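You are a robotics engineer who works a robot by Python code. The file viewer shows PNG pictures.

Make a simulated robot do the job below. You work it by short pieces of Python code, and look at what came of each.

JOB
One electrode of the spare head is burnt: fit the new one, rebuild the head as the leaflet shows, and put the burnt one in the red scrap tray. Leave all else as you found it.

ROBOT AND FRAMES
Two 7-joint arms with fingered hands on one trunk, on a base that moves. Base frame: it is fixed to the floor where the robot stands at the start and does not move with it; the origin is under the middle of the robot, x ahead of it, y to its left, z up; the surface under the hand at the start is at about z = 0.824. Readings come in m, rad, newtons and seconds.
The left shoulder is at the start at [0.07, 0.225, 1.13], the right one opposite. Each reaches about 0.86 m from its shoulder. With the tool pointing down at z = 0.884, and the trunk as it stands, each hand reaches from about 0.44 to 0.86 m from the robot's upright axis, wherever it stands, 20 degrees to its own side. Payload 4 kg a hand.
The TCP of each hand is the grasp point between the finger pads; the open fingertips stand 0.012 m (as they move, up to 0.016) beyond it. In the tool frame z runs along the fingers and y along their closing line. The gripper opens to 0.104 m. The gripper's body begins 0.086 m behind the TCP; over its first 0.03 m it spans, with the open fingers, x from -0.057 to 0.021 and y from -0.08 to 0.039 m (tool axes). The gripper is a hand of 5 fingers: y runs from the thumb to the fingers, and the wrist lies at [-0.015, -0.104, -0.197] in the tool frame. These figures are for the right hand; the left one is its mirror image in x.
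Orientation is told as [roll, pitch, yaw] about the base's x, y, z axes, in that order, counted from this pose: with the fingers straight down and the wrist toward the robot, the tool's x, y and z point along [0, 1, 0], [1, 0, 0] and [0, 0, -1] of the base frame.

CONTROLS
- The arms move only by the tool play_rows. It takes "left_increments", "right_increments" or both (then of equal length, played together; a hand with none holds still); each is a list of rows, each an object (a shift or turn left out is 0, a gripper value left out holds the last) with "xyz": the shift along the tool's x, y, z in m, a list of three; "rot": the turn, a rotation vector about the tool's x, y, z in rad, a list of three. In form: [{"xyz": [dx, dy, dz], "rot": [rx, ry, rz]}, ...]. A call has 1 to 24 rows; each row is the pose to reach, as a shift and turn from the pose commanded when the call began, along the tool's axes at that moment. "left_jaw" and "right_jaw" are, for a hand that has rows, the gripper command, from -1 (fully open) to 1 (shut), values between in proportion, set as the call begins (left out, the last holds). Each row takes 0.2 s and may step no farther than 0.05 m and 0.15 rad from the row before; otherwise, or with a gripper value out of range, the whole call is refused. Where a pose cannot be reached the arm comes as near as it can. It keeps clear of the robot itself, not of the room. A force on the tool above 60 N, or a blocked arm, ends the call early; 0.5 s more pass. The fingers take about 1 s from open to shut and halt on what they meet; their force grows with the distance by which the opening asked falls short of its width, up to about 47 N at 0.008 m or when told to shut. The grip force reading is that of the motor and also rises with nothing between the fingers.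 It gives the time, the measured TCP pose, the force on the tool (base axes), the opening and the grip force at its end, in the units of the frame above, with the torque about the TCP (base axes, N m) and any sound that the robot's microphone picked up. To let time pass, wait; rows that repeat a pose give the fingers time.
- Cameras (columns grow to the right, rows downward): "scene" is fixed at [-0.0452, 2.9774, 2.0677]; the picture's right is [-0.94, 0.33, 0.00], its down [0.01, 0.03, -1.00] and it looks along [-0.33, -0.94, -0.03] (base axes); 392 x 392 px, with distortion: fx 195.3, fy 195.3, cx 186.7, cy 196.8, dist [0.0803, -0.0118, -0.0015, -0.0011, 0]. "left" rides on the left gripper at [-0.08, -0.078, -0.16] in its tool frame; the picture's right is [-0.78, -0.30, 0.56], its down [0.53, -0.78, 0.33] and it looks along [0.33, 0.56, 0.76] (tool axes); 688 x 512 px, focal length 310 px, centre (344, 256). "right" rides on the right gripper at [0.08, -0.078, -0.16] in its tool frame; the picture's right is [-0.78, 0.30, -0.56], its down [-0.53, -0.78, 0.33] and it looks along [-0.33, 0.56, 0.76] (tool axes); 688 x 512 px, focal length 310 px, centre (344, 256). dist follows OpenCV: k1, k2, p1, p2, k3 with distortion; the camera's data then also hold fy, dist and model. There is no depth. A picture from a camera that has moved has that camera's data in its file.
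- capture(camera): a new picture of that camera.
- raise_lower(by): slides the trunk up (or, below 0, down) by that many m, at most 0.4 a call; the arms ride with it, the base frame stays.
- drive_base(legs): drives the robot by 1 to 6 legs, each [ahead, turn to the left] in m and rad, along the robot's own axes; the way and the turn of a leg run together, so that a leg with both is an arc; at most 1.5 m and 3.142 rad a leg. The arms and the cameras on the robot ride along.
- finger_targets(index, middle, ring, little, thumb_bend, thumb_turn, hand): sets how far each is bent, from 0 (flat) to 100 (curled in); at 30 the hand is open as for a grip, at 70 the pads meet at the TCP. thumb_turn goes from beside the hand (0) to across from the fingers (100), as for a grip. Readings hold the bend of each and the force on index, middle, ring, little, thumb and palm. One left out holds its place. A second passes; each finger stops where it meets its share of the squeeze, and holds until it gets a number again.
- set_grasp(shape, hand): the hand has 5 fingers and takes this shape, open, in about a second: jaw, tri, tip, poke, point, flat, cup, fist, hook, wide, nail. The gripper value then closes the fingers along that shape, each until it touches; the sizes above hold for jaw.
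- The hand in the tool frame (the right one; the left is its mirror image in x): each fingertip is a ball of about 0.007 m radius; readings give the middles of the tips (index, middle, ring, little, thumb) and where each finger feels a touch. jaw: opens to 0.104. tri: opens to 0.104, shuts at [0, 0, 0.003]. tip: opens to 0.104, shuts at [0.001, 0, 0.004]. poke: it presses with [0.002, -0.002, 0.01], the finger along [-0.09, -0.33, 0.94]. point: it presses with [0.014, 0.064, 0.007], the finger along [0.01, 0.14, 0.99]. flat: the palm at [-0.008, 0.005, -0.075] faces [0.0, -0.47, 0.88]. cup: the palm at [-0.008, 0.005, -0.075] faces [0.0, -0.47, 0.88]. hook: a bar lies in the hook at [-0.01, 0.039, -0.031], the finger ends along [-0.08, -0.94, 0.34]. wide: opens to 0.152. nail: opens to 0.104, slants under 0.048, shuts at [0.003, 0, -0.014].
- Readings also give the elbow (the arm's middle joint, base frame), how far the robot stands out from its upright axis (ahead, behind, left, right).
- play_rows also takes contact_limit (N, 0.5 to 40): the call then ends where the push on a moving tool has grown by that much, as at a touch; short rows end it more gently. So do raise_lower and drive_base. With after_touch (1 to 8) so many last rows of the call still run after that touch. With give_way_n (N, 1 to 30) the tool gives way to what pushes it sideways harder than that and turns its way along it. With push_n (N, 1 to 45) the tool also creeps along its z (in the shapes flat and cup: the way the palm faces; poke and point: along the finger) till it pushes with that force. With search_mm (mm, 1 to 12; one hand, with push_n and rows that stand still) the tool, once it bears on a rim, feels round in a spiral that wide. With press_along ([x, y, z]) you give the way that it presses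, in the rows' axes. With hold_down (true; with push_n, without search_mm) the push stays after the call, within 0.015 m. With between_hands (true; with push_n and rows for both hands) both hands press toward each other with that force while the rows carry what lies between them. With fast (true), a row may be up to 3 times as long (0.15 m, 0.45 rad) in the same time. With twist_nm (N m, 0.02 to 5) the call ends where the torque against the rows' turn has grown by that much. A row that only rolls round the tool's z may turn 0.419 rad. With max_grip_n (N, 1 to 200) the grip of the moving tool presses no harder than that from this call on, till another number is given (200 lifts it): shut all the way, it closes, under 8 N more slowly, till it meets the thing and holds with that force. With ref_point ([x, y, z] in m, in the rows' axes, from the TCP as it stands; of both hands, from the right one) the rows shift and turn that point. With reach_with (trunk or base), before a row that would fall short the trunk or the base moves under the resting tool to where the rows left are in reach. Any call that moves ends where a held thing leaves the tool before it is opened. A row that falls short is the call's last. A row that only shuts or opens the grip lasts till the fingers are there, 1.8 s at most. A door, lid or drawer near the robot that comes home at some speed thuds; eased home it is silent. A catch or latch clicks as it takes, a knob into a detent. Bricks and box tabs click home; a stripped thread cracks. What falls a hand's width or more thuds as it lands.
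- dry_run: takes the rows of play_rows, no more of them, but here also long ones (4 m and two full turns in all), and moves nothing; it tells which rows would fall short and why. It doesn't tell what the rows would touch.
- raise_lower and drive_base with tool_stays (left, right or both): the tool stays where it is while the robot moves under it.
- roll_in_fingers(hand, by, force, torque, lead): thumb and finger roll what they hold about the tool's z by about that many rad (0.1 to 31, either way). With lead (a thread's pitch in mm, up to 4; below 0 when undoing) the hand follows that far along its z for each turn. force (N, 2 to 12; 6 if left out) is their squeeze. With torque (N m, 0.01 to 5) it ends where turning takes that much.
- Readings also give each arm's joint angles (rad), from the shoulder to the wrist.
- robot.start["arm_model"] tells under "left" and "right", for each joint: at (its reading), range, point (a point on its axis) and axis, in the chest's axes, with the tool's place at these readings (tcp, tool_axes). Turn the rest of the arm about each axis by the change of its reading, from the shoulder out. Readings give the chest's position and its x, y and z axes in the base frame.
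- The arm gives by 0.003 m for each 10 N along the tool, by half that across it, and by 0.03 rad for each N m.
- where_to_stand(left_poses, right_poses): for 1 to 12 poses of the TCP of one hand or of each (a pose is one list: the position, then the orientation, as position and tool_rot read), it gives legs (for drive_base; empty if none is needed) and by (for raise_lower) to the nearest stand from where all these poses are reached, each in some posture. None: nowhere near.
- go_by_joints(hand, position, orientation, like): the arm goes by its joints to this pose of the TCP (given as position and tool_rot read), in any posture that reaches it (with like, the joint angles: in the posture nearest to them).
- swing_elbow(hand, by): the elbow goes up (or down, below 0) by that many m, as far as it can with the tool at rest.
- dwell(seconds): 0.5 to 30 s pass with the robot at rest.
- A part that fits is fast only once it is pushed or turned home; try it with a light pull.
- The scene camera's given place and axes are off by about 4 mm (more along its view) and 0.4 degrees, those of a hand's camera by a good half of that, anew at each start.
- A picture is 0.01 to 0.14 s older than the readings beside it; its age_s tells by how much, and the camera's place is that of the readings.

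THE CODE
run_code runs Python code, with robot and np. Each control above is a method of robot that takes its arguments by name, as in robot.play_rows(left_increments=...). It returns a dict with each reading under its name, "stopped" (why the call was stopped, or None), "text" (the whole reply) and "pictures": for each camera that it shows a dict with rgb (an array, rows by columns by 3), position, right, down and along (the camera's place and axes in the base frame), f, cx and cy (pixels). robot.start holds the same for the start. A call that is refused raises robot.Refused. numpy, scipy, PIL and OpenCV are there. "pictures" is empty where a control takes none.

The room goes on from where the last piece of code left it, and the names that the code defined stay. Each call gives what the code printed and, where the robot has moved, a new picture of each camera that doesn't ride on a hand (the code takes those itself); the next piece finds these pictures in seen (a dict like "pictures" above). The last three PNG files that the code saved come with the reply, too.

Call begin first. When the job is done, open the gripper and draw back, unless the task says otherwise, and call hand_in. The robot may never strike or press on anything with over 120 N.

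Request:
begin()

```text
The code runs in /workdir/runs/start0.
time: 0.0
left_position: [0.5349, 0.3354, 1.0286]
left_tool_rot: [0.001, 0.0, 0.0]
left_wrist_force: [-0.1, -0.5, 0.6]
left_moment: [0.02, 0.01, -0.03]
left_gripper_width: 0.1036
left_grip_force: 0.0
left_shape: jaw
left_bend: [30.0, 30.0, 30.0, 30.0, 30.0, 97.0]
left_finger forces: [0.0, 0.0, 0.0, 0.0, 0.0, 0.0]
left_fingertips: [[-0.0054, 0.0573, 0.0025], [0.0114, 0.0591, 0.0037], [0.0277, 0.0592, 0.001], [0.0444, 0.0568, -0.0185], [-0.0002, -0.0594, 0.0021]]
left_joint angles: [0.967, 1.009, -0.456, 1.95, 1.049, -1.693, 0.564]
left_elbow: [0.2307, 0.4997, 1.0426]
right_position: [0.5212, -0.1435, 1.0594]
right_tool_rot: [0.0, 0.0, -0.003]
right_wrist_force: [-0.3, 0.6, 0.6]
right_moment: [0.04, 0.0, 0.02]
right_gripper_width: 0.1035
right_grip_force: 0.1
right_shape: jaw
right_bend: [30.0, 30.0, 30.0, 30.0, 30.0, 97.0]
right_finger forces: [0.0, 0.0, 0.0, 0.0, 0.1, 0.0]
right_fingertips: [[0.0061, 0.0576, 0.003], [-0.0108, 0.059, 0.0038], [-0.0278, 0.0586, 0.0001], [-0.0427, 0.0562, -0.0182], [0.0001, -0.0585, 0.0014]]
right_joint angles: [1.967, 0.787, -1.625, 2.019, 1.309, -1.442, 1.255]
right_elbow: [0.298, -0.4435, 1.2245]
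trunk travel left (down, up): [-0.625, 0.315]
robot x, y, heading: [0.0007, -0.0006, 0.002]
stands out: [0.611, 0.27, 0.58, 0.51]
chest position: [-0.0005, -0.0004, 1.13]
chest axes: [[1.0, 0.0, -0.0002], [0.0, 1.0, -0.0001], [0.0002, 0.0001, 1.0]]
at 0 s; pictures: scene
```

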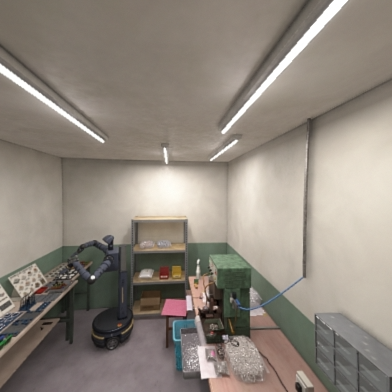

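```python
from PIL import Image
import json
def save(p, name, scale=1):
    im = Image.fromarray(p['rgb'])
    if scale!=1: im = im.resize((int(im.width*scale), int(im.height*scale)), Image.LANCZOS)
    im.save(name)
l = robot.capture(camera='left'); r = robot.capture(camera='right')
print(l.keys()); print(l['text'])
save(l['pictures']['left'],'l.png',2); save(r['pictures']['right'],'r.png',2)
s=robot.start['pictures']['scene']
im=Image.fromarray(s['rgb']).crop((0,200,200,392)).resize((1000,960),Image.LANCZOS); im.save('s.png')
print(robot.start['arm_model'])
print({k:v for k,v in l['pictures']['left'].items() if k!='rgb'})
```

```text
dict_keys(['stopped', 'text', 'taken', 'pictures'])
taken
{'left': {'at': [0.96761, 1.0095, -0.45623, 1.94918, 1.04859, -1.69227, 0.56426], 'range': [[-1.15192, 2.96706], [-0.40143, 2.56563], [-2.56563, 2.56563], [0.03491, 2.51327], [-2.86234, 2.86234], [-2.00713, 2.00713], [-3.00197, 3.00197]], 'point': [[0.0698, 0.1549, 0.0001], [0.0698, 0.2249, 0.0001], [0.1132, 0.3087, -0.0298], [0.2308, 0.4996, -0.0889], [0.3041, 0.461, -0.0309], [0.4299, 0.3491, 0.096], [0.463, 0.3491, 0.0521]], 'axis': [[0.0, -1.0, -0.0001], [0.5671, -0.0001, 0.8236], [-0.4384, -0.8466, 0.3018], [0.3761, -0.4777, -0.7939], [-0.5966, 0.5308, -0.602], [-0.4269, -0.845, -0.322], [-0.6022, 0.0, 0.7983]], 'slides': [False, False, False, False, False, False, False], 'tcp': [0.5345, 0.3341, -0.1012], 'tool_axes': [[-0.0001, 1.0, -0.0001], [1.0, 0.0001, 0.0005], [0.0005, -0.0001, -1.0]]}, 'right': {'at': [1.96699, 0.78749, -1.62455, 2.01987, 1.3097, -1.44234, 1.25576], 'range': [[-1.15192, 2.96706], [-0.40143, 2.56563], [-2.56563, 2.56563], [0.03491, 2.51327], [-2.86234, 2.86234], [-2.00713, 2.00713], [-3.00197, 3.00197]], 'point': [[0.0698, -0.1551, 0.0001], [0.0698, -0.2251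, 0.0001], [0.1342, -0.2952, 0.027], [0.2981, -0.4448, 0.0944], [0.3478, -0.358, 0.1095], [0.4161, -0.1594, 0.1271], [0.4492, -0.1594, 0.0832]], 'axis': [[0.0, -1.0, -0.0001], [0.386, 0.0001, -0.9225], [0.6509, -0.7087, 0.2723], [-0.3504, 0.0378, 0.9358], [0.3241, 0.9423, 0.0833], [0.7585, -0.3115, 0.5724], [0.6022, -0.0006, -0.7983]], 'slides': [False, False, False, False, False, False, False], 'tcp': [0.5207, -0.1444, -0.0701], 'tool_axes': [[0.0017, 1.0, 0.0006], [1.0, -0.0017, 0.0005], [0.0005, 0.0006, -1.0]]}}
{'position': array([0.4565, 0.2538, 1.1883]), 'right': array([-0.296 , -0.7773, -0.5552]), 'down': array([-0.777 ,  0.534 , -0.3332]), 'along': array([ 0.5555,  0.3328, -0.762 ]), 'f': 310.0, 'cx': 344.0, 'cy': 256.0, 'age_s': 0.075}
at 0 s; pictures: l.png, r.png, s.png
```

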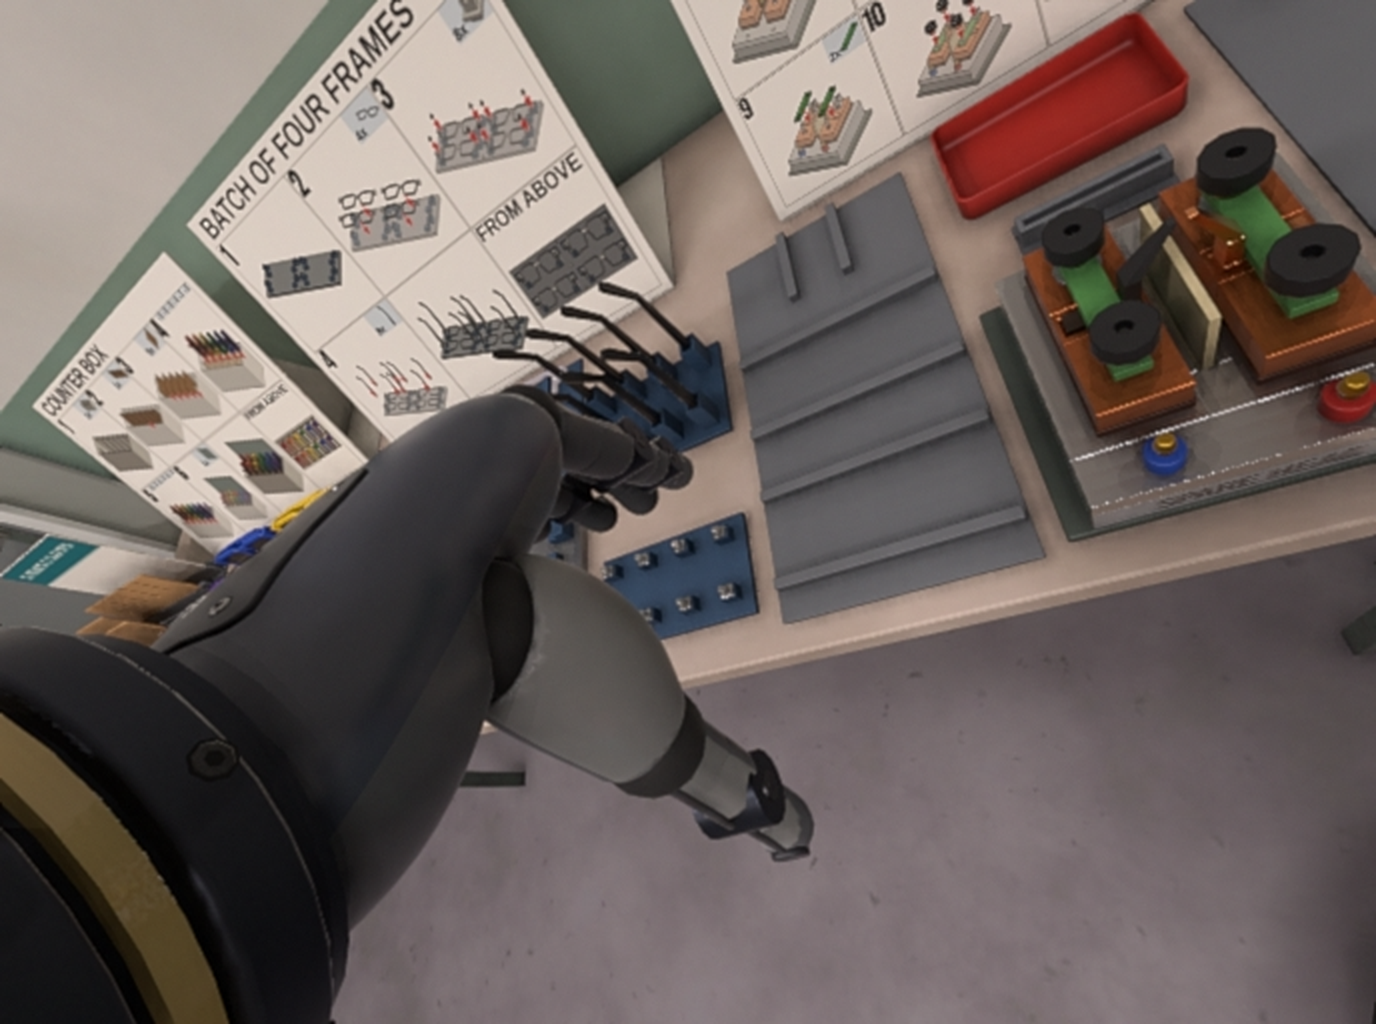

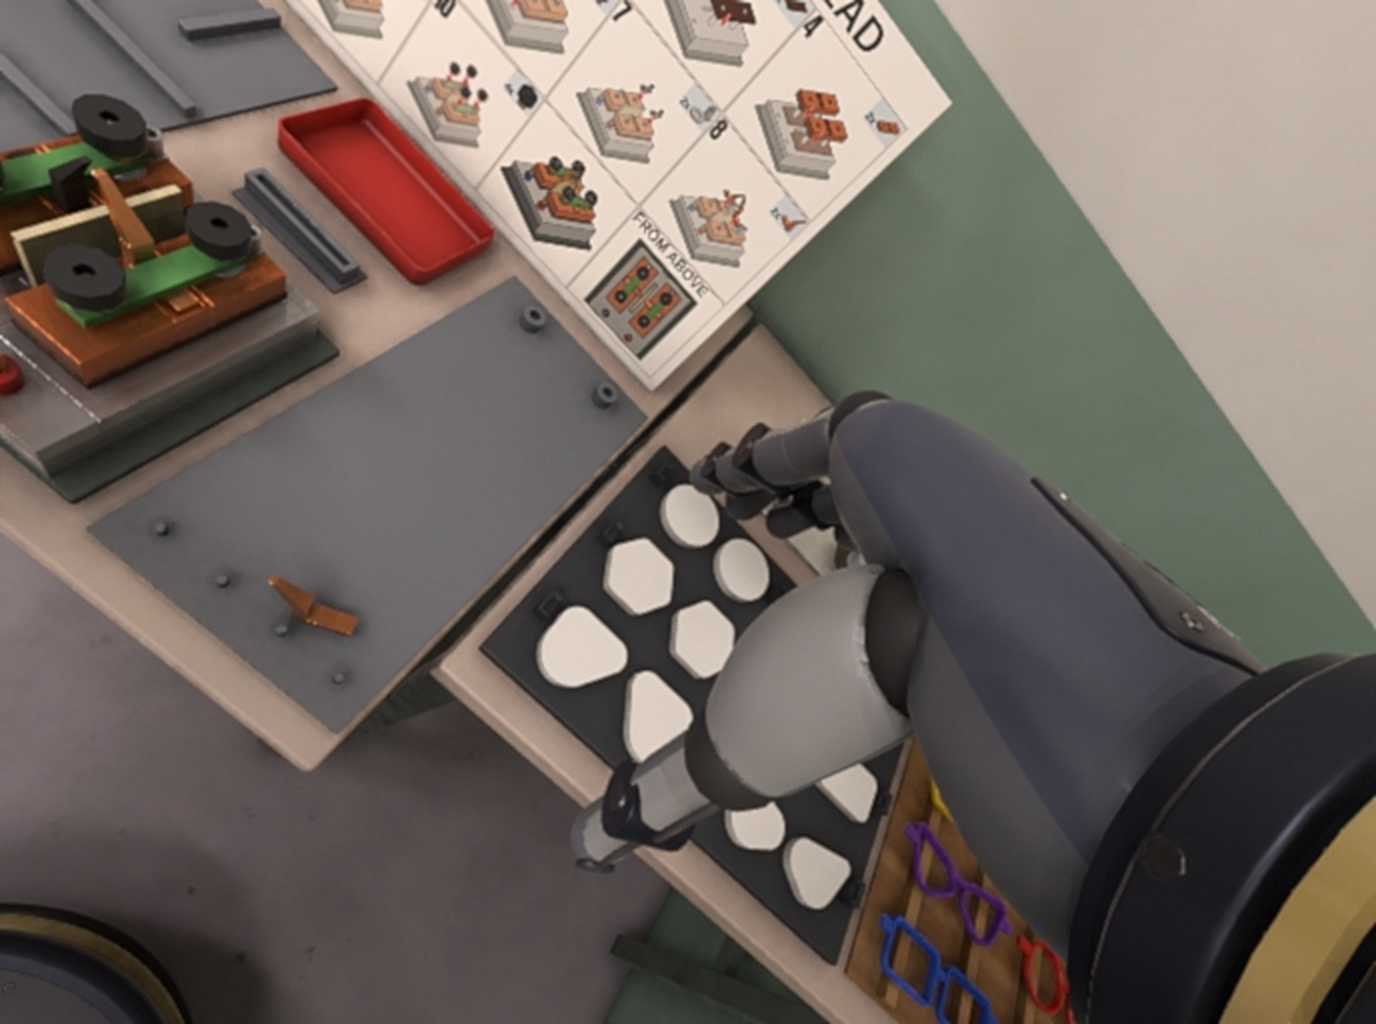

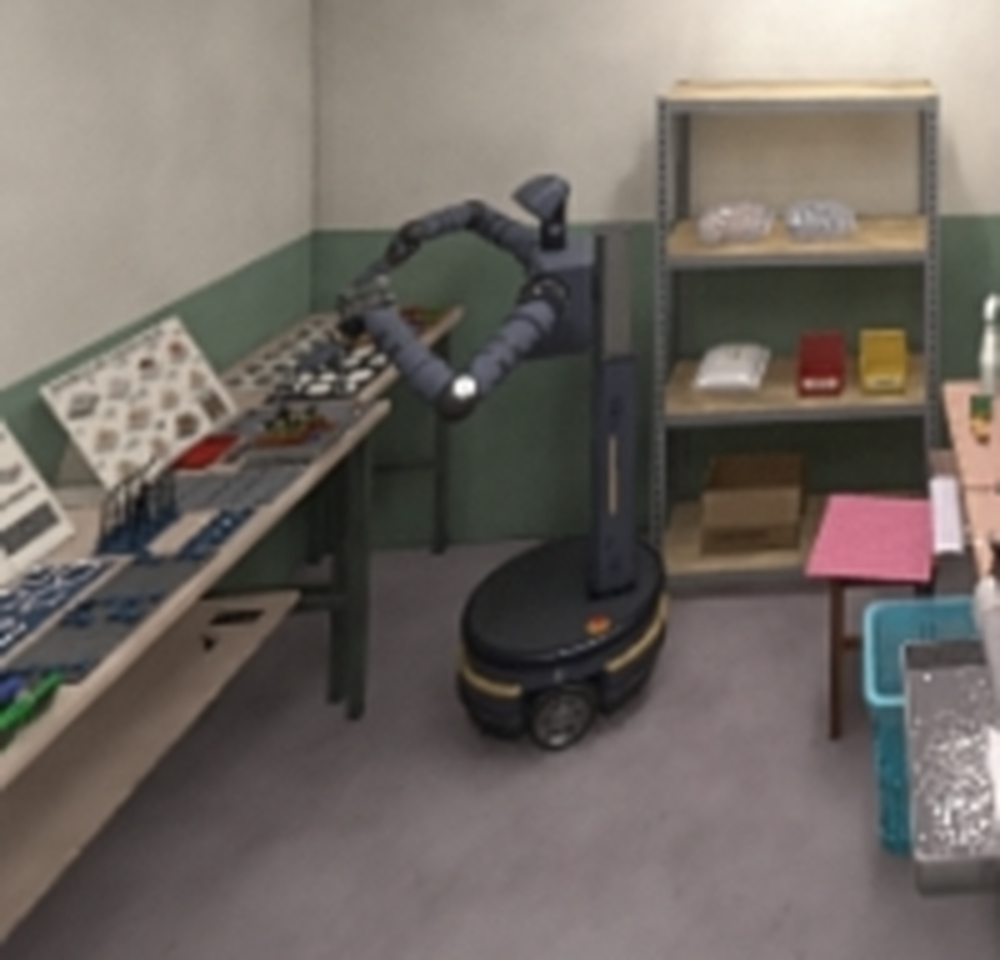

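```python
import cv2, pickle
from scipy.spatial.transform import Rotation as Rot
from PIL import ImageDraw
R0=np.array([[0,1,0],[1,0,0],[0,0,-1.]]).T
def rpy2R(r): return Rot.from_euler('xyz',r).as_matrix()@R0
def R2rpy(R): return Rot.from_matrix(R@R0.T).as_euler('xyz')
def ray(p,u,v):
    d=p['along']+p['right']*(u-p['cx'])/p['f']+p['down']*(v-p['cy'])/p['f']
    return d/np.linalg.norm(d)
def onz(p,u,v,z):
    d=ray(p,u,v); t=(z-p['position'][2])/d[2]; return p['position']+t*d
def proj(p,X):
    X=np.asarray(X,float); d=X-p['position']
    z=d@p['along']
    return np.stack([p['cx']+p['f']*(d@p['right'])/z, p['cy']+p['f']*(d@p['down'])/z],-1)
def tri(obs):
    A=np.zeros((3,3));b=np.zeros(3)
    for p,u,v in obs:
        d=ray(p,u,v);M=np.eye(3)-np.outer(d,d);A+=M;b+=M@p['position']
    X=np.linalg.solve(A,b)
    return X,[np.round(proj(p,X)-[u,v],1) for p,u,v in obs]
def top(p,z,x0,x1,y0,y1,ppm=2000,name=None,grid=0.02):
    # picture: up=+x, left=+y
    H=int((x1-x0)*ppm);W=int((y1-y0)*ppm)
    xs=x1-(np.arange(H)+.5)/ppm; ys=y1-(np.arange(W)+.5)/ppm
    X=np.stack(np.broadcast_arrays(xs[:,None],ys[None,:],z+0*xs[:,None]),-1)
    uv=proj(p,X).astype(np.float32)
    out=cv2.remap(p['rgb'],uv[...,0]-0.5,uv[...,1]-0.5,cv2.INTER_CUBIC)
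    im=Image.fromarray(out);d=ImageDraw.Draw(im)
    if grid:
        for x in np.arange(np.ceil(x0/grid)*grid,x1,grid):
            r=(x1-x)*ppm; d.line([(0,r),(12,r)],fill=(255,255,0)); d.text((14,r-5),'%.3f'%x,fill=(255,255,0))
            for y in np.arange(np.ceil(y0/grid)*grid,y1,grid):
                c=(y1-y)*ppm; d.ellipse([c-1,r-1,c+1,r+1],fill=(0,255,255))
        for y in np.arange(np.ceil(y0/grid)*grid,y1,grid):
            c=(y1-y)*ppm; d.line([(c,0),(c,12)],fill=(255,255,0)); d.text((c-14,14),'%.3f'%y,fill=(255,255,0))
    if name: im.save(name)
    return im
PL=l['pictures']['left'];PR=r['pictures']['right']
top(PL,0.824,0.4,0.95,-0.2,0.45,name='l.png',grid=0.05);top(PR,0.824,0.4,0.95,-0.35,0.3,name='r.png',grid=0.05)
print(robot.start.keys())
```

```text
dict_keys(['stopped', 'text', 'time', 'left_position', 'left_tool_rot', 'left_wrist_force', 'left_moment', 'left_gripper_width', 'left_grip_force', 'left_shape', 'left_bend', 'left_finger forces', 'left_fingertips', 'left_joint angles', 'left_elbow', 'right_position', 'right_tool_rot', 'right_wrist_force', 'right_moment', 'right_gripper_width', 'right_grip_force', 'right_shape', 'right_bend', 'right_finger forces', 'right_fingertips', 'right_joint angles', 'right_elbow', 'trunk travel left (down, up)', 'robot x, y, heading', 'stands out', 'chest position', 'chest axes', 'pictures', 'arm_model'])
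at 0 s; pictures: l.png, r.png
```

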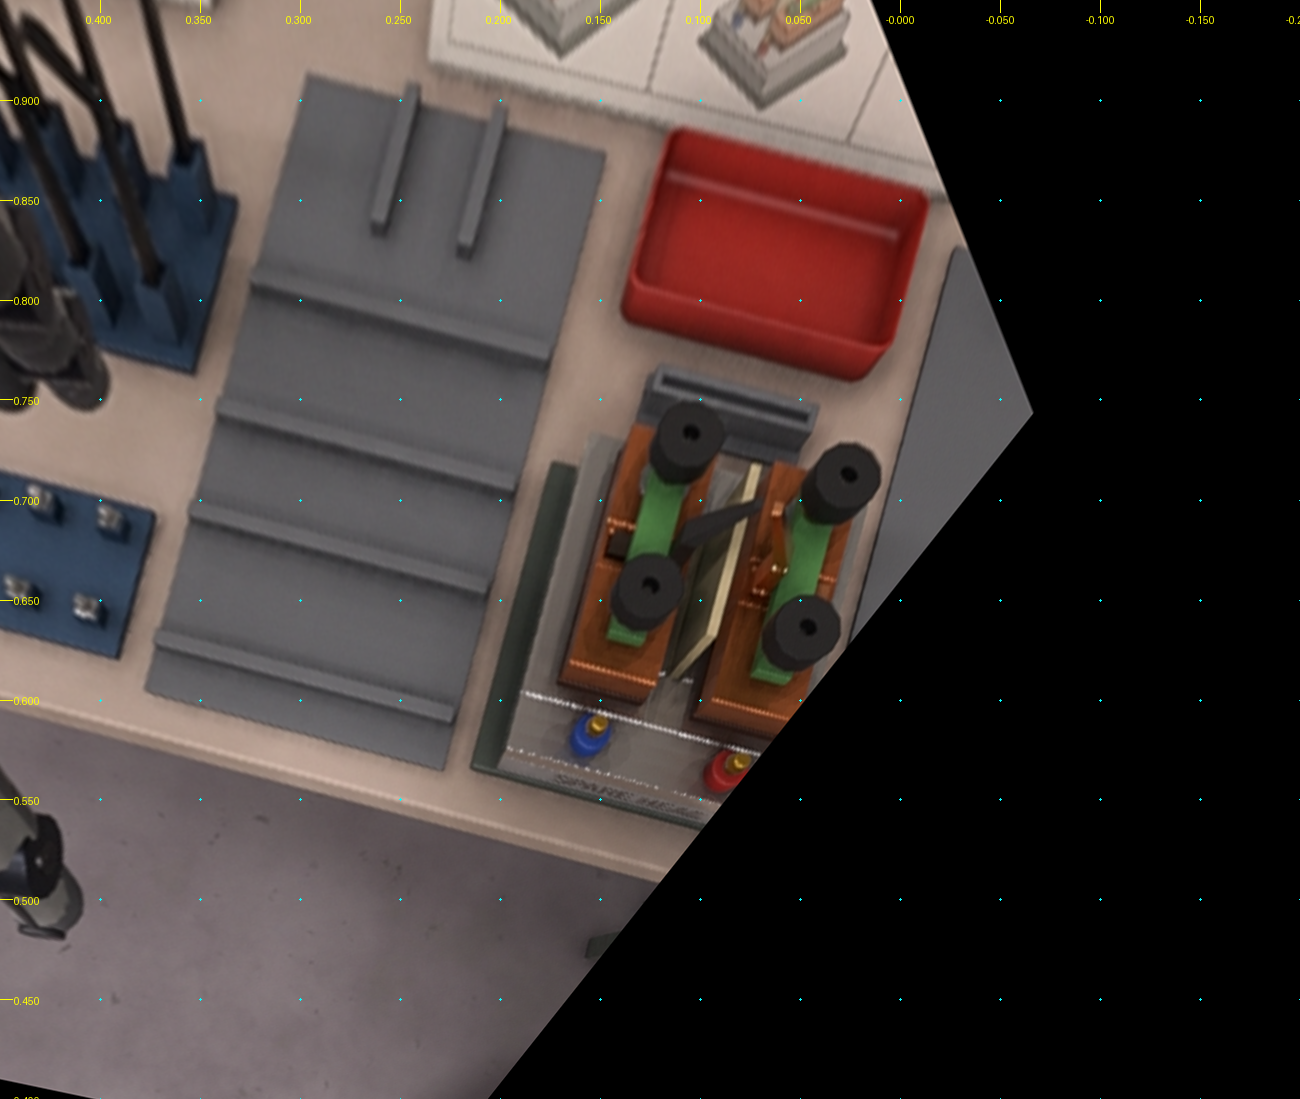

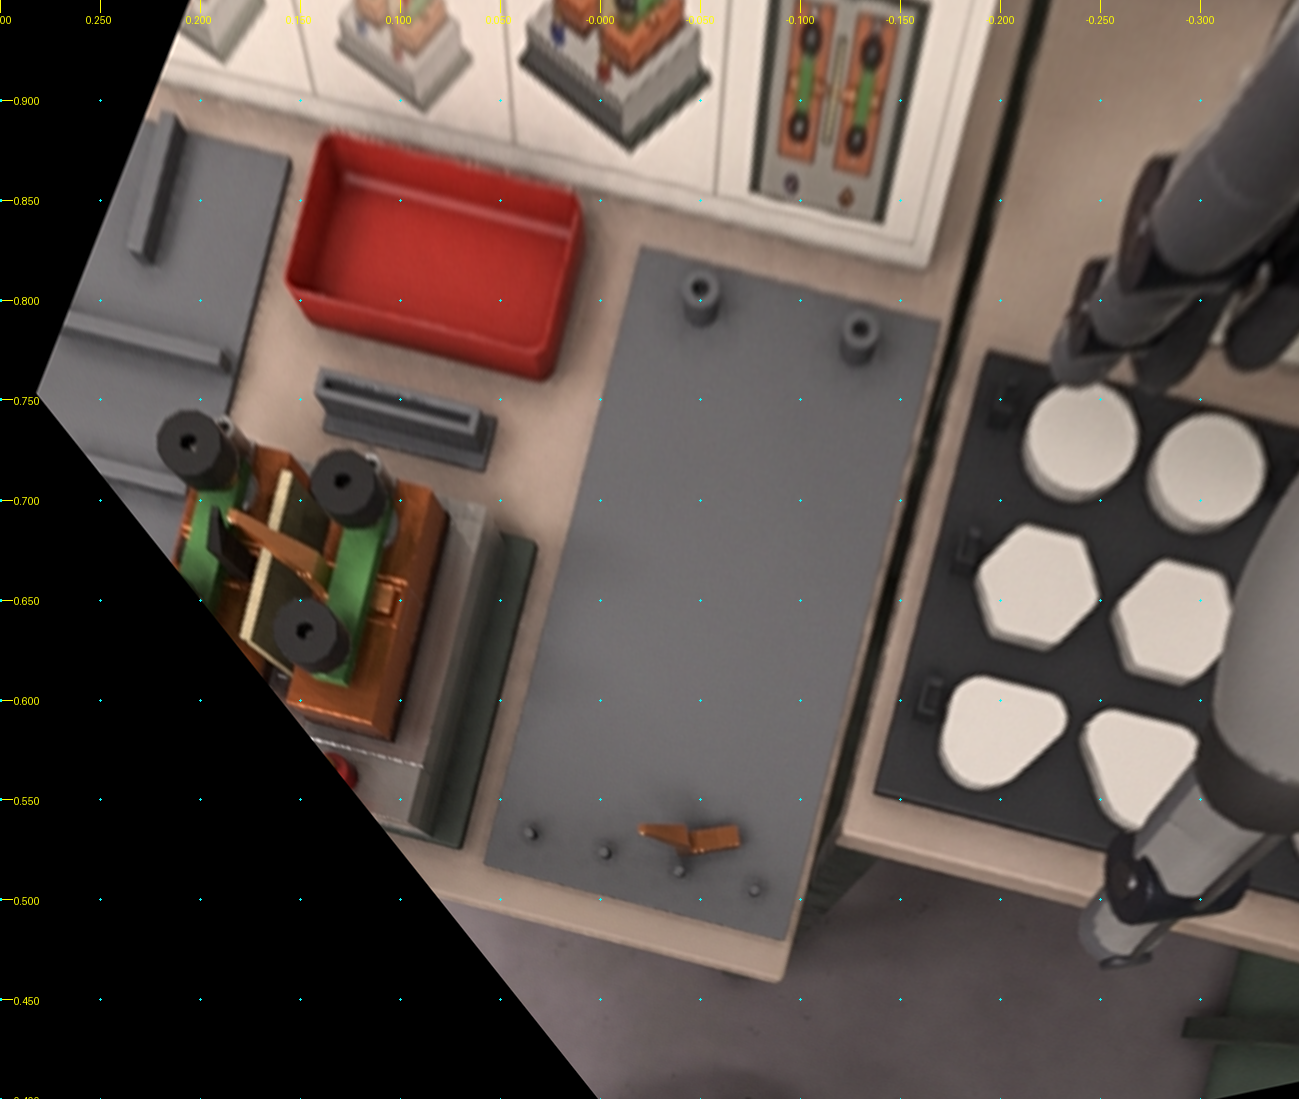

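```python
S={'last':robot.start}
def upd(r):
    if 'right_position' in r: S['last']=r
    return r
def pose(h,r=None):
    r=r or S['last']
    return np.array(r[h+'_position'],float), rpy2R(r[h+'_tool_rot'])
def brief(r=None,h=None):
    r=r or S['last']
    for k in ([h] if h else ['left','right']):
        print(k,'p',r[k+'_position'],'rot',r[k+'_tool_rot'],'F',r[k+'_wrist_force'],'M',r[k+'_moment'],'w',r[k+'_gripper_width'],'g',r[k+'_grip_force'],'ff',r[k+'_finger forces'])
    if r.get('stopped'): print('STOPPED:',r['stopped'])
def mkrows(p0,Ra,p1,Rb,step=0.03,rstep=0.12):
    dp=Ra.T@(np.asarray(p1)-p0); rv=Rot.from_matrix(Ra.T@Rb).as_rotvec()
    n=int(max(1,np.ceil(np.linalg.norm(dp)/step),np.ceil(np.linalg.norm(rv)/rstep)))
    return [{'xyz':(dp*(i+1)/n).tolist(),'rot':(rv*(i+1)/n).tolist()} for i in range(n)]
def go(h,p1=None,Rb=None,step=0.03,rstep=0.12,jaw=None,quiet=False,**kw):
    p0,Ra=pose(h)
    if p1 is None: p1=p0
    if Rb is None: Rb=Ra
    Rb=np.asarray(Rb,float)
    if Rb.shape==(3,): Rb=rpy2R(Rb)
    while True:
        p0,Ra=pose(h)
        rows=mkrows(p0,Ra,p1,Rb,step,rstep)
        a={h+'_increments':rows[:24]}
        if jaw is not None: a[h+'_jaw']=jaw
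        r=upd(robot.play_rows(**a,**kw))
        if r['stopped'] or len(rows)<=24: break
    if not quiet or r['stopped']: brief(r,h)
    return r
def dry(h,p1,Rb):
    p0,Ra=pose(h); Rb=np.asarray(Rb,float)
    if Rb.shape==(3,): Rb=rpy2R(Rb)
    rows=mkrows(p0,Ra,p1,Rb,0.05,0.15)
    if len(rows)>24: rows=[rows[int(round(i))] for i in np.linspace(0,len(rows)-1,24)]
    r=robot.dry_run(**{h+'_increments':rows}); print(r['text']); return r
PICS=[]
def cap(h,name=None,scale=2):
    p=robot.capture(camera=h)['pictures'][h]; PICS.append(p)
    if name: save(p,name,scale)
    print('pic',len(PICS)-1,h)
    return p
def virt(p,target,fov=40,size=1100,name=None,up=(0,0,1)):
    a=np.asarray(target,float)-p['position'];a/=np.linalg.norm(a)
    rt=np.cross(a,up);rt/=np.linalg.norm(rt);dn=np.cross(a,rt)
    f=size/2/np.tan(np.radians(fov/2))
    g=(np.arange(size)+.5-size/2)/f
    X=p['position']+a+g[None,:,None]*rt+g[:,None,None]*dn
    uv=proj(p,X).astype(np.float32)
    out=cv2.remap(p['rgb'],uv[...,0]-.5,uv[...,1]-.5,cv2.INTER_LANCZOS4)
    if name: Image.fromarray(out).save(name)
    return dict(rgb=out,position=p['position'],right=rt,down=dn,along=a,f=f,cx=size/2,cy=size/2)
dry('right',[0.70,-0.12,1.15],[0,-0.35,0.1])
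```

```text
every row is in reach
right fingertips at the last pose, as now bent (base frame): [[0.754, -0.109, 1.168], [0.757, -0.126, 1.167], [0.758, -0.143, 1.171], [0.751, -0.159, 1.188], [0.645, -0.126, 1.128]]
at 0 s; pictures: scene
```

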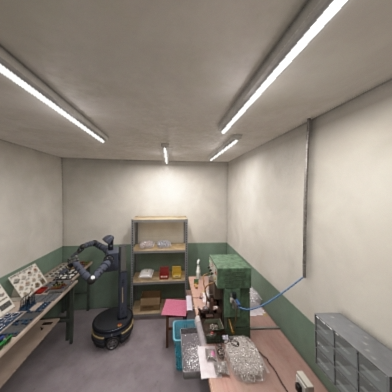

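```python
go('right',[0.72,-0.12,1.12],[0,-0.2,0.15])
p=cap('right','r.png')
v=virt(p,[0.98,0.0,0.95],fov=75,size=1400,name='v.png')
```

```text
right p [0.72, -0.1202, 1.1197] rot [0.001, -0.198, 0.153] F [-0.4, 0.4, 0.3] M [-0.02, -0.02, -0.01] w 0.1038 g 0.0 ff [0.0, 0.0, 0.0, 0.0, 0.1, 0.0]
pic 0 right
at 2 s; pictures: scene, r.png, v.png
```

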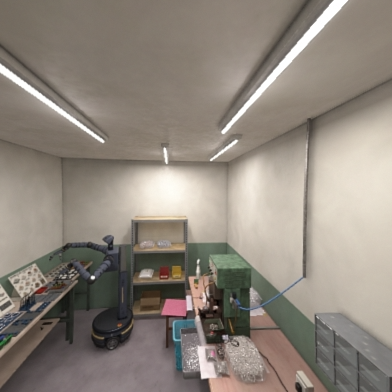

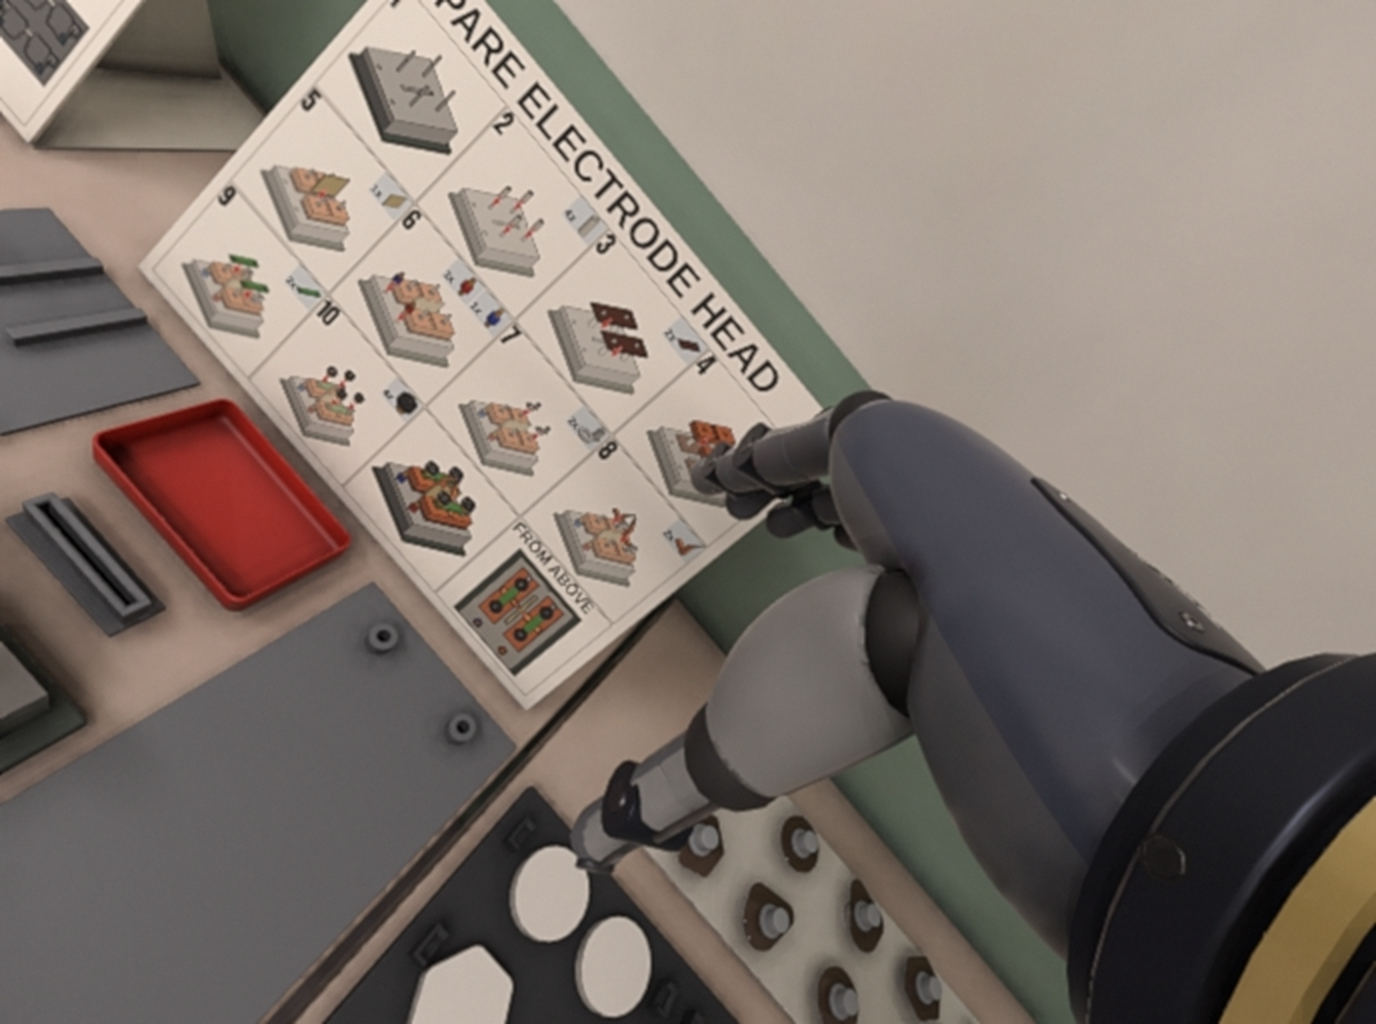

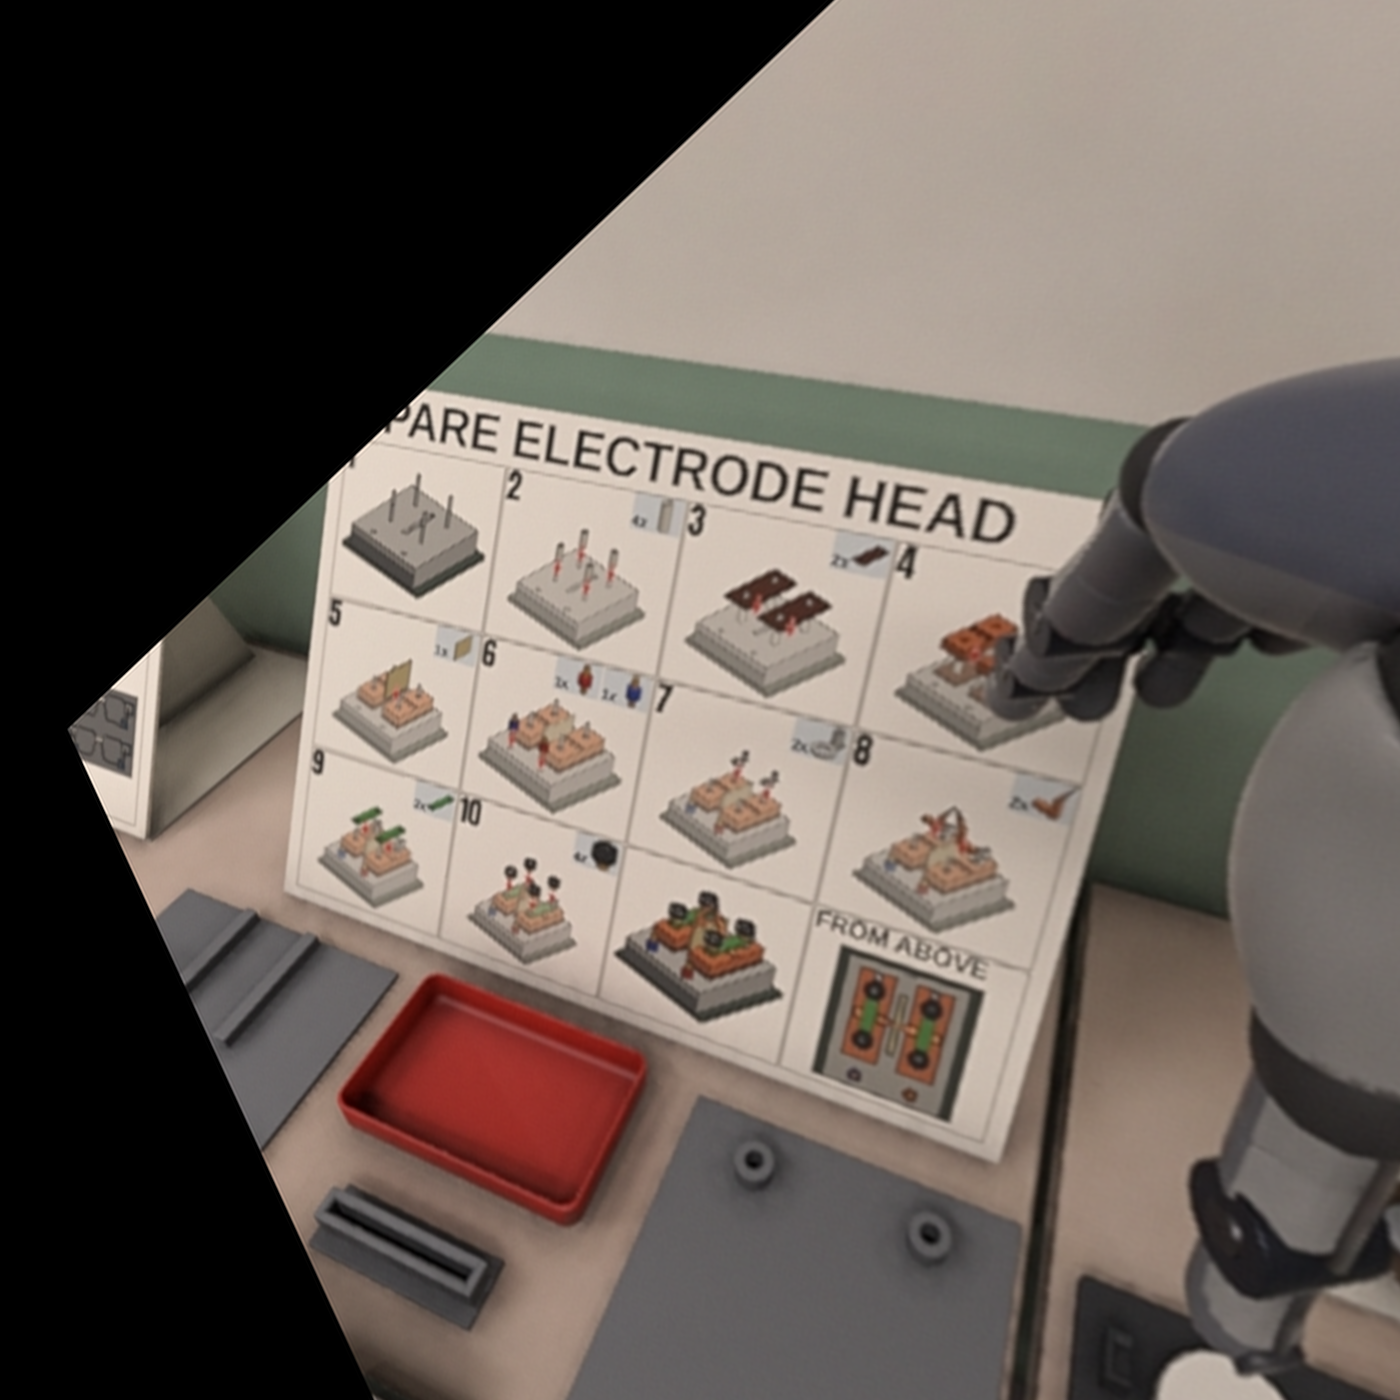

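```python
P0=PICS[0]
pts=[]
for a,b in [((718,130),(607,451)),((445,8),(327,314)),((620,10),(511,336)),((811,26),(707,366)),((652,390),(527,708))]:
    X,e=tri([(PR,a[0]/2,a[1]/2),(P0,b[0]/2,b[1]/2)]);print(X.round(4),e);pts.append(X)
pts=np.array(pts);c=pts.mean(0);n=np.linalg.svd(pts-c)[2][2];n*=np.sign(n[2]);print(c,n)
LC,LN=c,n
def onplane(p,u,v,c,n):
    d=ray(p,u,v);return p['position']+d*((c-p['position'])@n)/(d@n)
for nm,uv in dict(s7=(505,432),s8=(600,545),s9=(228,295),s10=(322,405),fin=(425,505),above=(520,612),tl=(440,-40)).items(): print(nm,onplane(P0,uv[0]/2,uv[1]/2,c,n).round(3))
print(onplane(PR,475,51,c,n))
# knobs
for a,b in [((1072,229),(110,117)),((1237,152),(218,222)),((1318,256),(85,270))]:
    X,e=tri([(PL,a[0]/2,a[1]/2),(PR,b[0]/2,b[1]/2)]);print('knob',X.round(4),e)
```

```text
[ 0.9189 -0.0836  0.9782] [array([0.6, 0.4]), array([-0.6, -0.4])]
[0.9285 0.1198 0.8971] [array([-0.1, -0.1]), array([0.1, 0. ])]
[0.9466 0.0149 0.9765] [array([1. , 1.1]), array([-1.1, -1. ])]
[ 0.9627 -0.0948  1.053 ] [array([1.3, 0.8]), array([-1.3, -0.8])]
[ 0.8133 -0.1627  0.8289] [array([0.5, 0.2]), array([-0.5, -0.3])]
[ 0.91400306 -0.04128183  0.94671612] [-0.84163675  0.22596745  0.49049596]
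s7 [ 0.912 -0.025  0.936]
s8 [ 0.886 -0.123  0.937]
s9 [0.921 0.183 0.855]
s10 [0.895 0.085 0.856]
fin [ 0.874 -0.015  0.866]
above [ 0.849 -0.114  0.868]
tl [1.055 0.193 1.081]
[ 0.95443328 -0.19554944  1.08715972]
knob [0.6624 0.1423 0.917 ] [array([0.4, 0.6]), array([ 0.4, -0.6])]
knob [0.6466 0.0838 0.9175] [array([0.1, 0.1]), array([ 0. , -0.1])]
knob [0.5895 0.0983 0.9158] [array([-0.8, -1. ]), array([-0.8,  0.8])]
at 2 s; pictures: none, as the robot has not moved
```

```python
def leaf(p,center,w=0.22,h=0.18,ppm=6000,name=None):
    rt=np.cross([0,0,1],LN);rt/=np.linalg.norm(rt);upv=np.cross(LN,rt)
    a=(np.arange(int(w*ppm))/ppm-w/2);b=(h/2-np.arange(int(h*ppm))/ppm)
    X=np.asarray(center)+a[None,:,None]*rt+b[:,None,None]*upv
    uv=proj(p,X).astype(np.float32)
    out=cv2.remap(p['rgb'],uv[...,0]-.5,uv[...,1]-.5,cv2.INTER_LANCZOS4)
    Image.fromarray(out).save(name)
go('right',[0.74,-0.12,1.05],[0,0,0.15],jaw=0.9)
go('right',[0.805,-0.13,0.93],[0,0.0,0.15],contact_limit=6)
p=cap('right','r.png')
leaf(p,[0.88,-0.068,0.902],w=0.23,h=0.2,name='v.png')
```

```text
right p [0.7392, -0.1207, 1.0504] rot [0.0, -0.005, 0.152] F [0.5, -0.8, -0.4] M [0.0, 0.01, 0.0] w 0.0313 g 0.1 ff [0.1, 0.0, 0.0, 0.1, 0.0, 0.0]
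right p [0.8064, -0.1297, 0.9303] rot [0.004, 0.0, 0.149] F [0.3, -0.5, -0.6] M [-0.05, -0.03, -0.01] w 0.0043 g 0.1 ff [0.0, 0.0, 0.0, 0.1, 0.0, 0.1]
pic 1 right
at 9 s; pictures: scene, r.png, v.png
```

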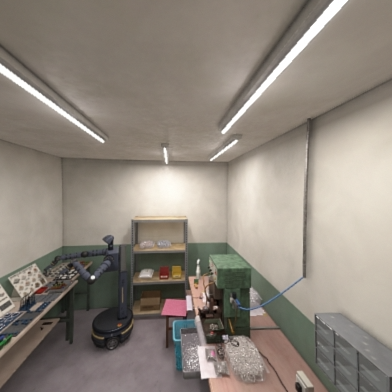

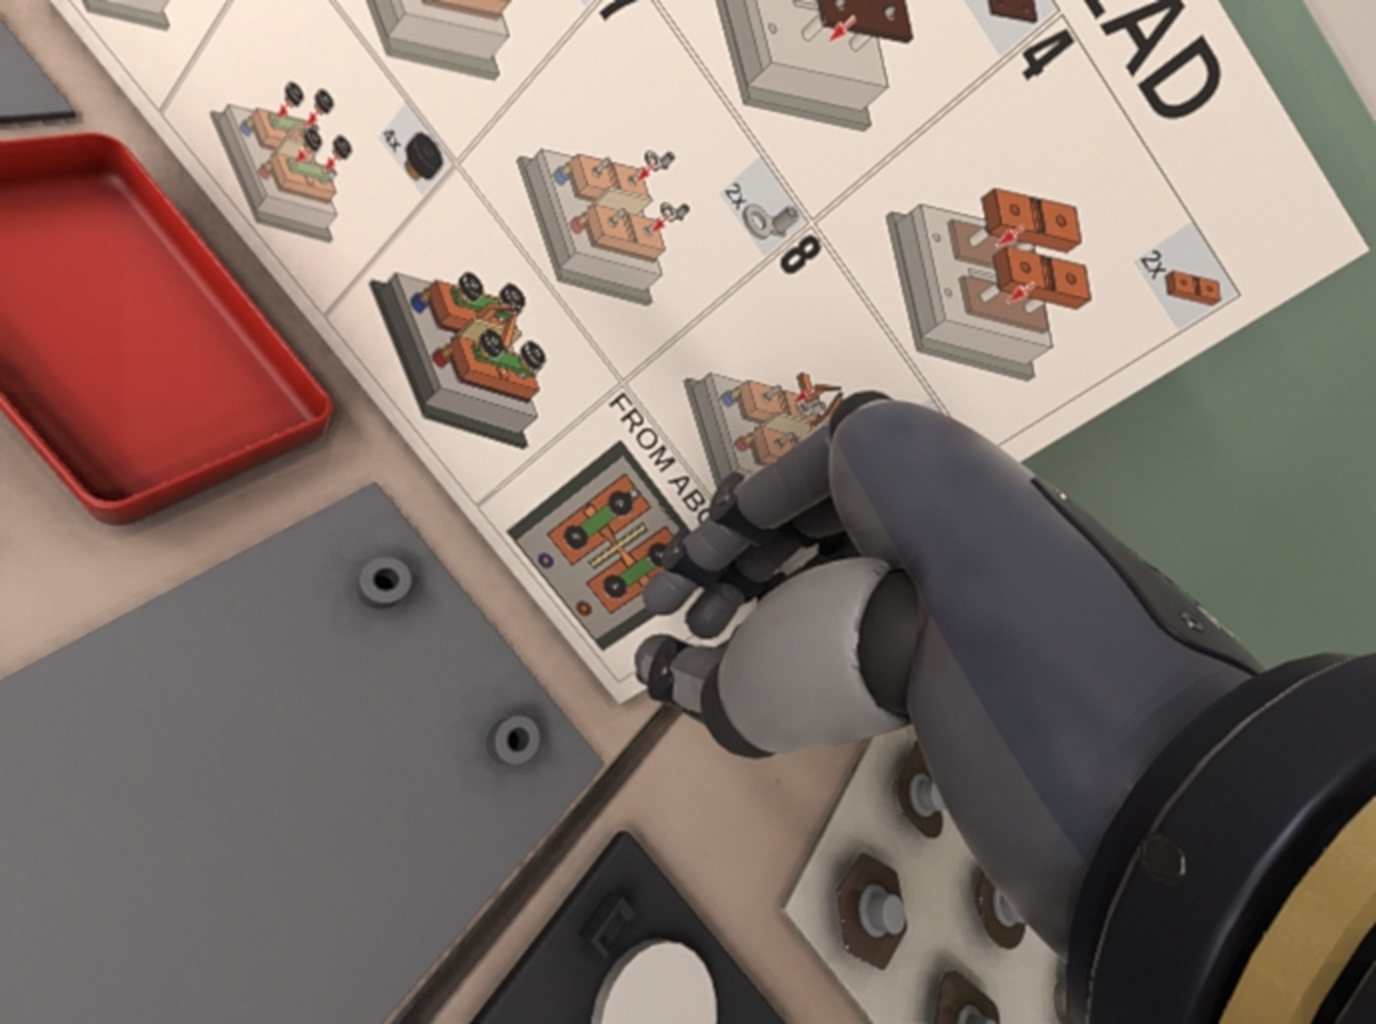

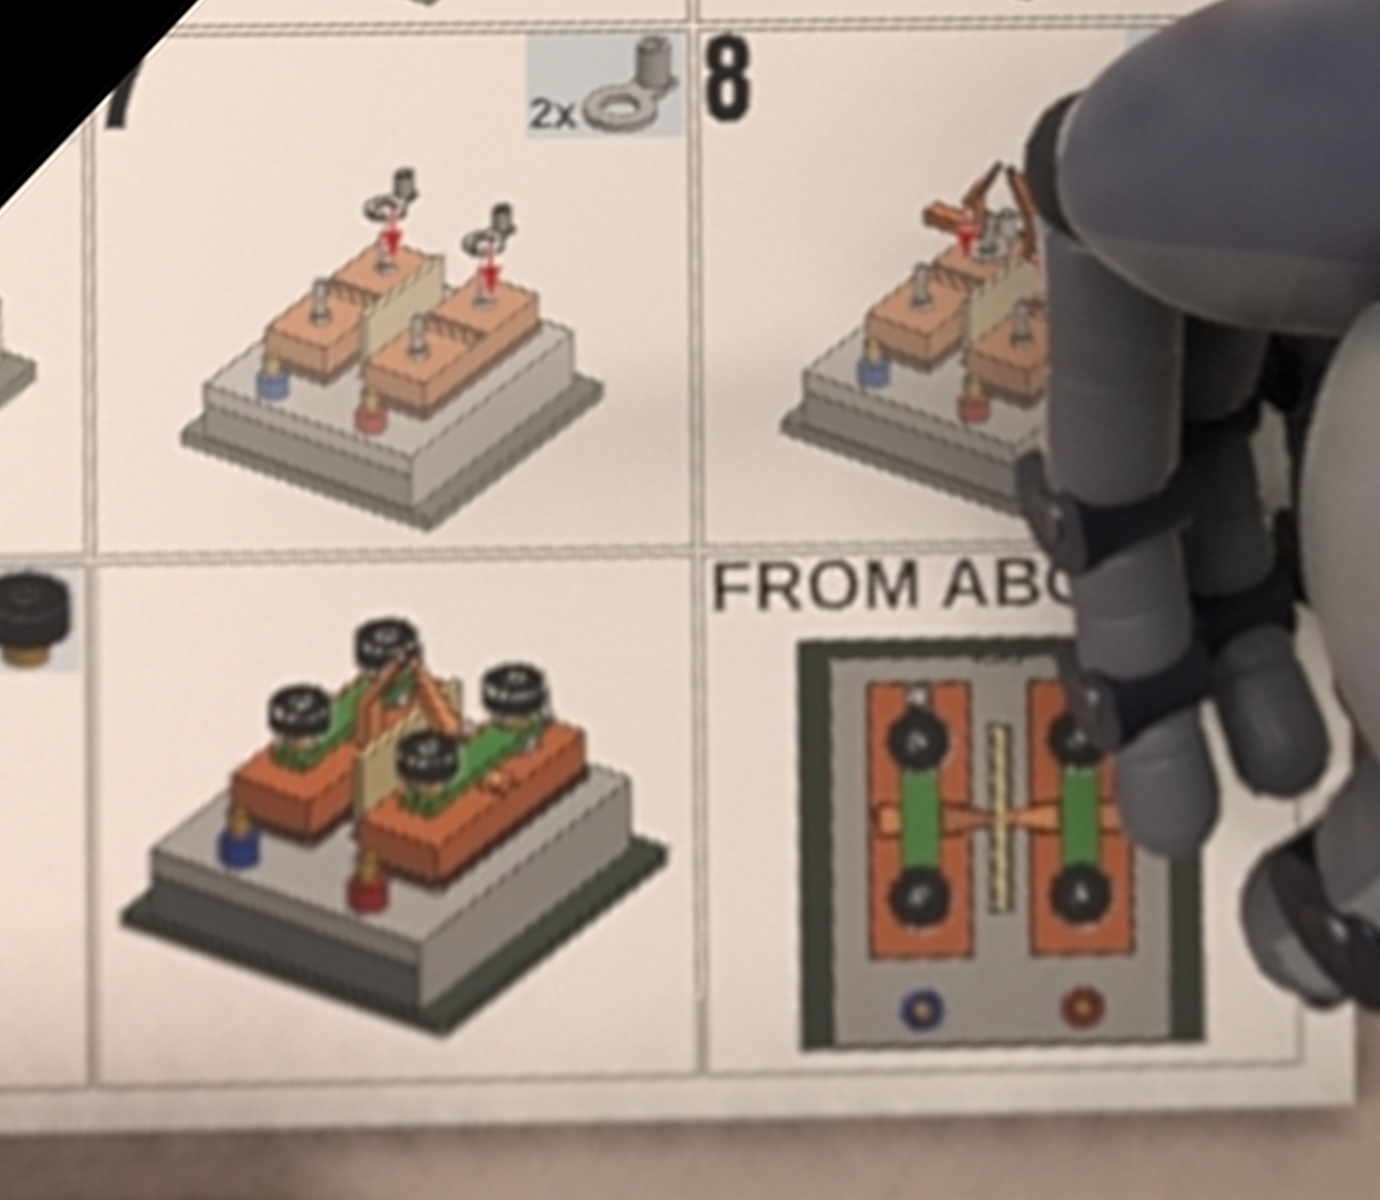

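```python
go('right',[0.775,-0.215,0.935],[0,0.0,0.15],contact_limit=6)
p=cap('right')
leaf(p,[0.88,-0.1,0.915],w=0.18,h=0.2,name='v.png')
go('right',[0.76,-0.12,1.0],[0,0.0,0.15])
go('right',[0.82,0.02,0.98],[0,0.0,0.3])
go('right',[0.845,0.03,0.915],[0,0.0,0.3],contact_limit=6)
p=cap('right','r.png')
leaf(p,[0.908,0.134,0.86],w=0.23,h=0.12,name='v2.png')
```

```text
right p [0.7729, -0.2156, 0.9359] rot [-0.007, 0.0, 0.149] F [0.4, -0.7, -0.7] M [0.02, -0.04, -0.01] w 0.0043 g 0.0 ff [0.1, 0.0, 0.0, 0.1, 0.1, 0.0]
pic 2 right
right p [0.7603, -0.1211, 1.0] rot [0.002, 0.003, 0.146] F [0.3, -0.2, 0.2] M [0.01, 0.02, 0.05] w 0.0043 g 0.1 ff [0.1, 0.0, 0.1, 0.1, 0.0, 0.0]
right p [0.791, -0.0442, 0.9877] rot [0.005, 0.004, 0.226] F [-0.5, -0.3, -0.2] M [-0.02, -0.02, 0.0] w 0.0043 g 0.1 ff [0.0, 0.0, 0.0, 0.0, 0.0, 0.1]
right p [0.7901, -0.044, 0.9874] rot [0.003, 0.001, 0.23] F [0.5, 0.6, -1.0] M [-0.02, -0.01, -0.05] w 0.0043 g 0.1 ff [0.0, 0.0, 0.0, 0.1, 0.0, 0.1]
pic 3 right
at 18 s; pictures: scene, v.png, r.png, v2.png
```

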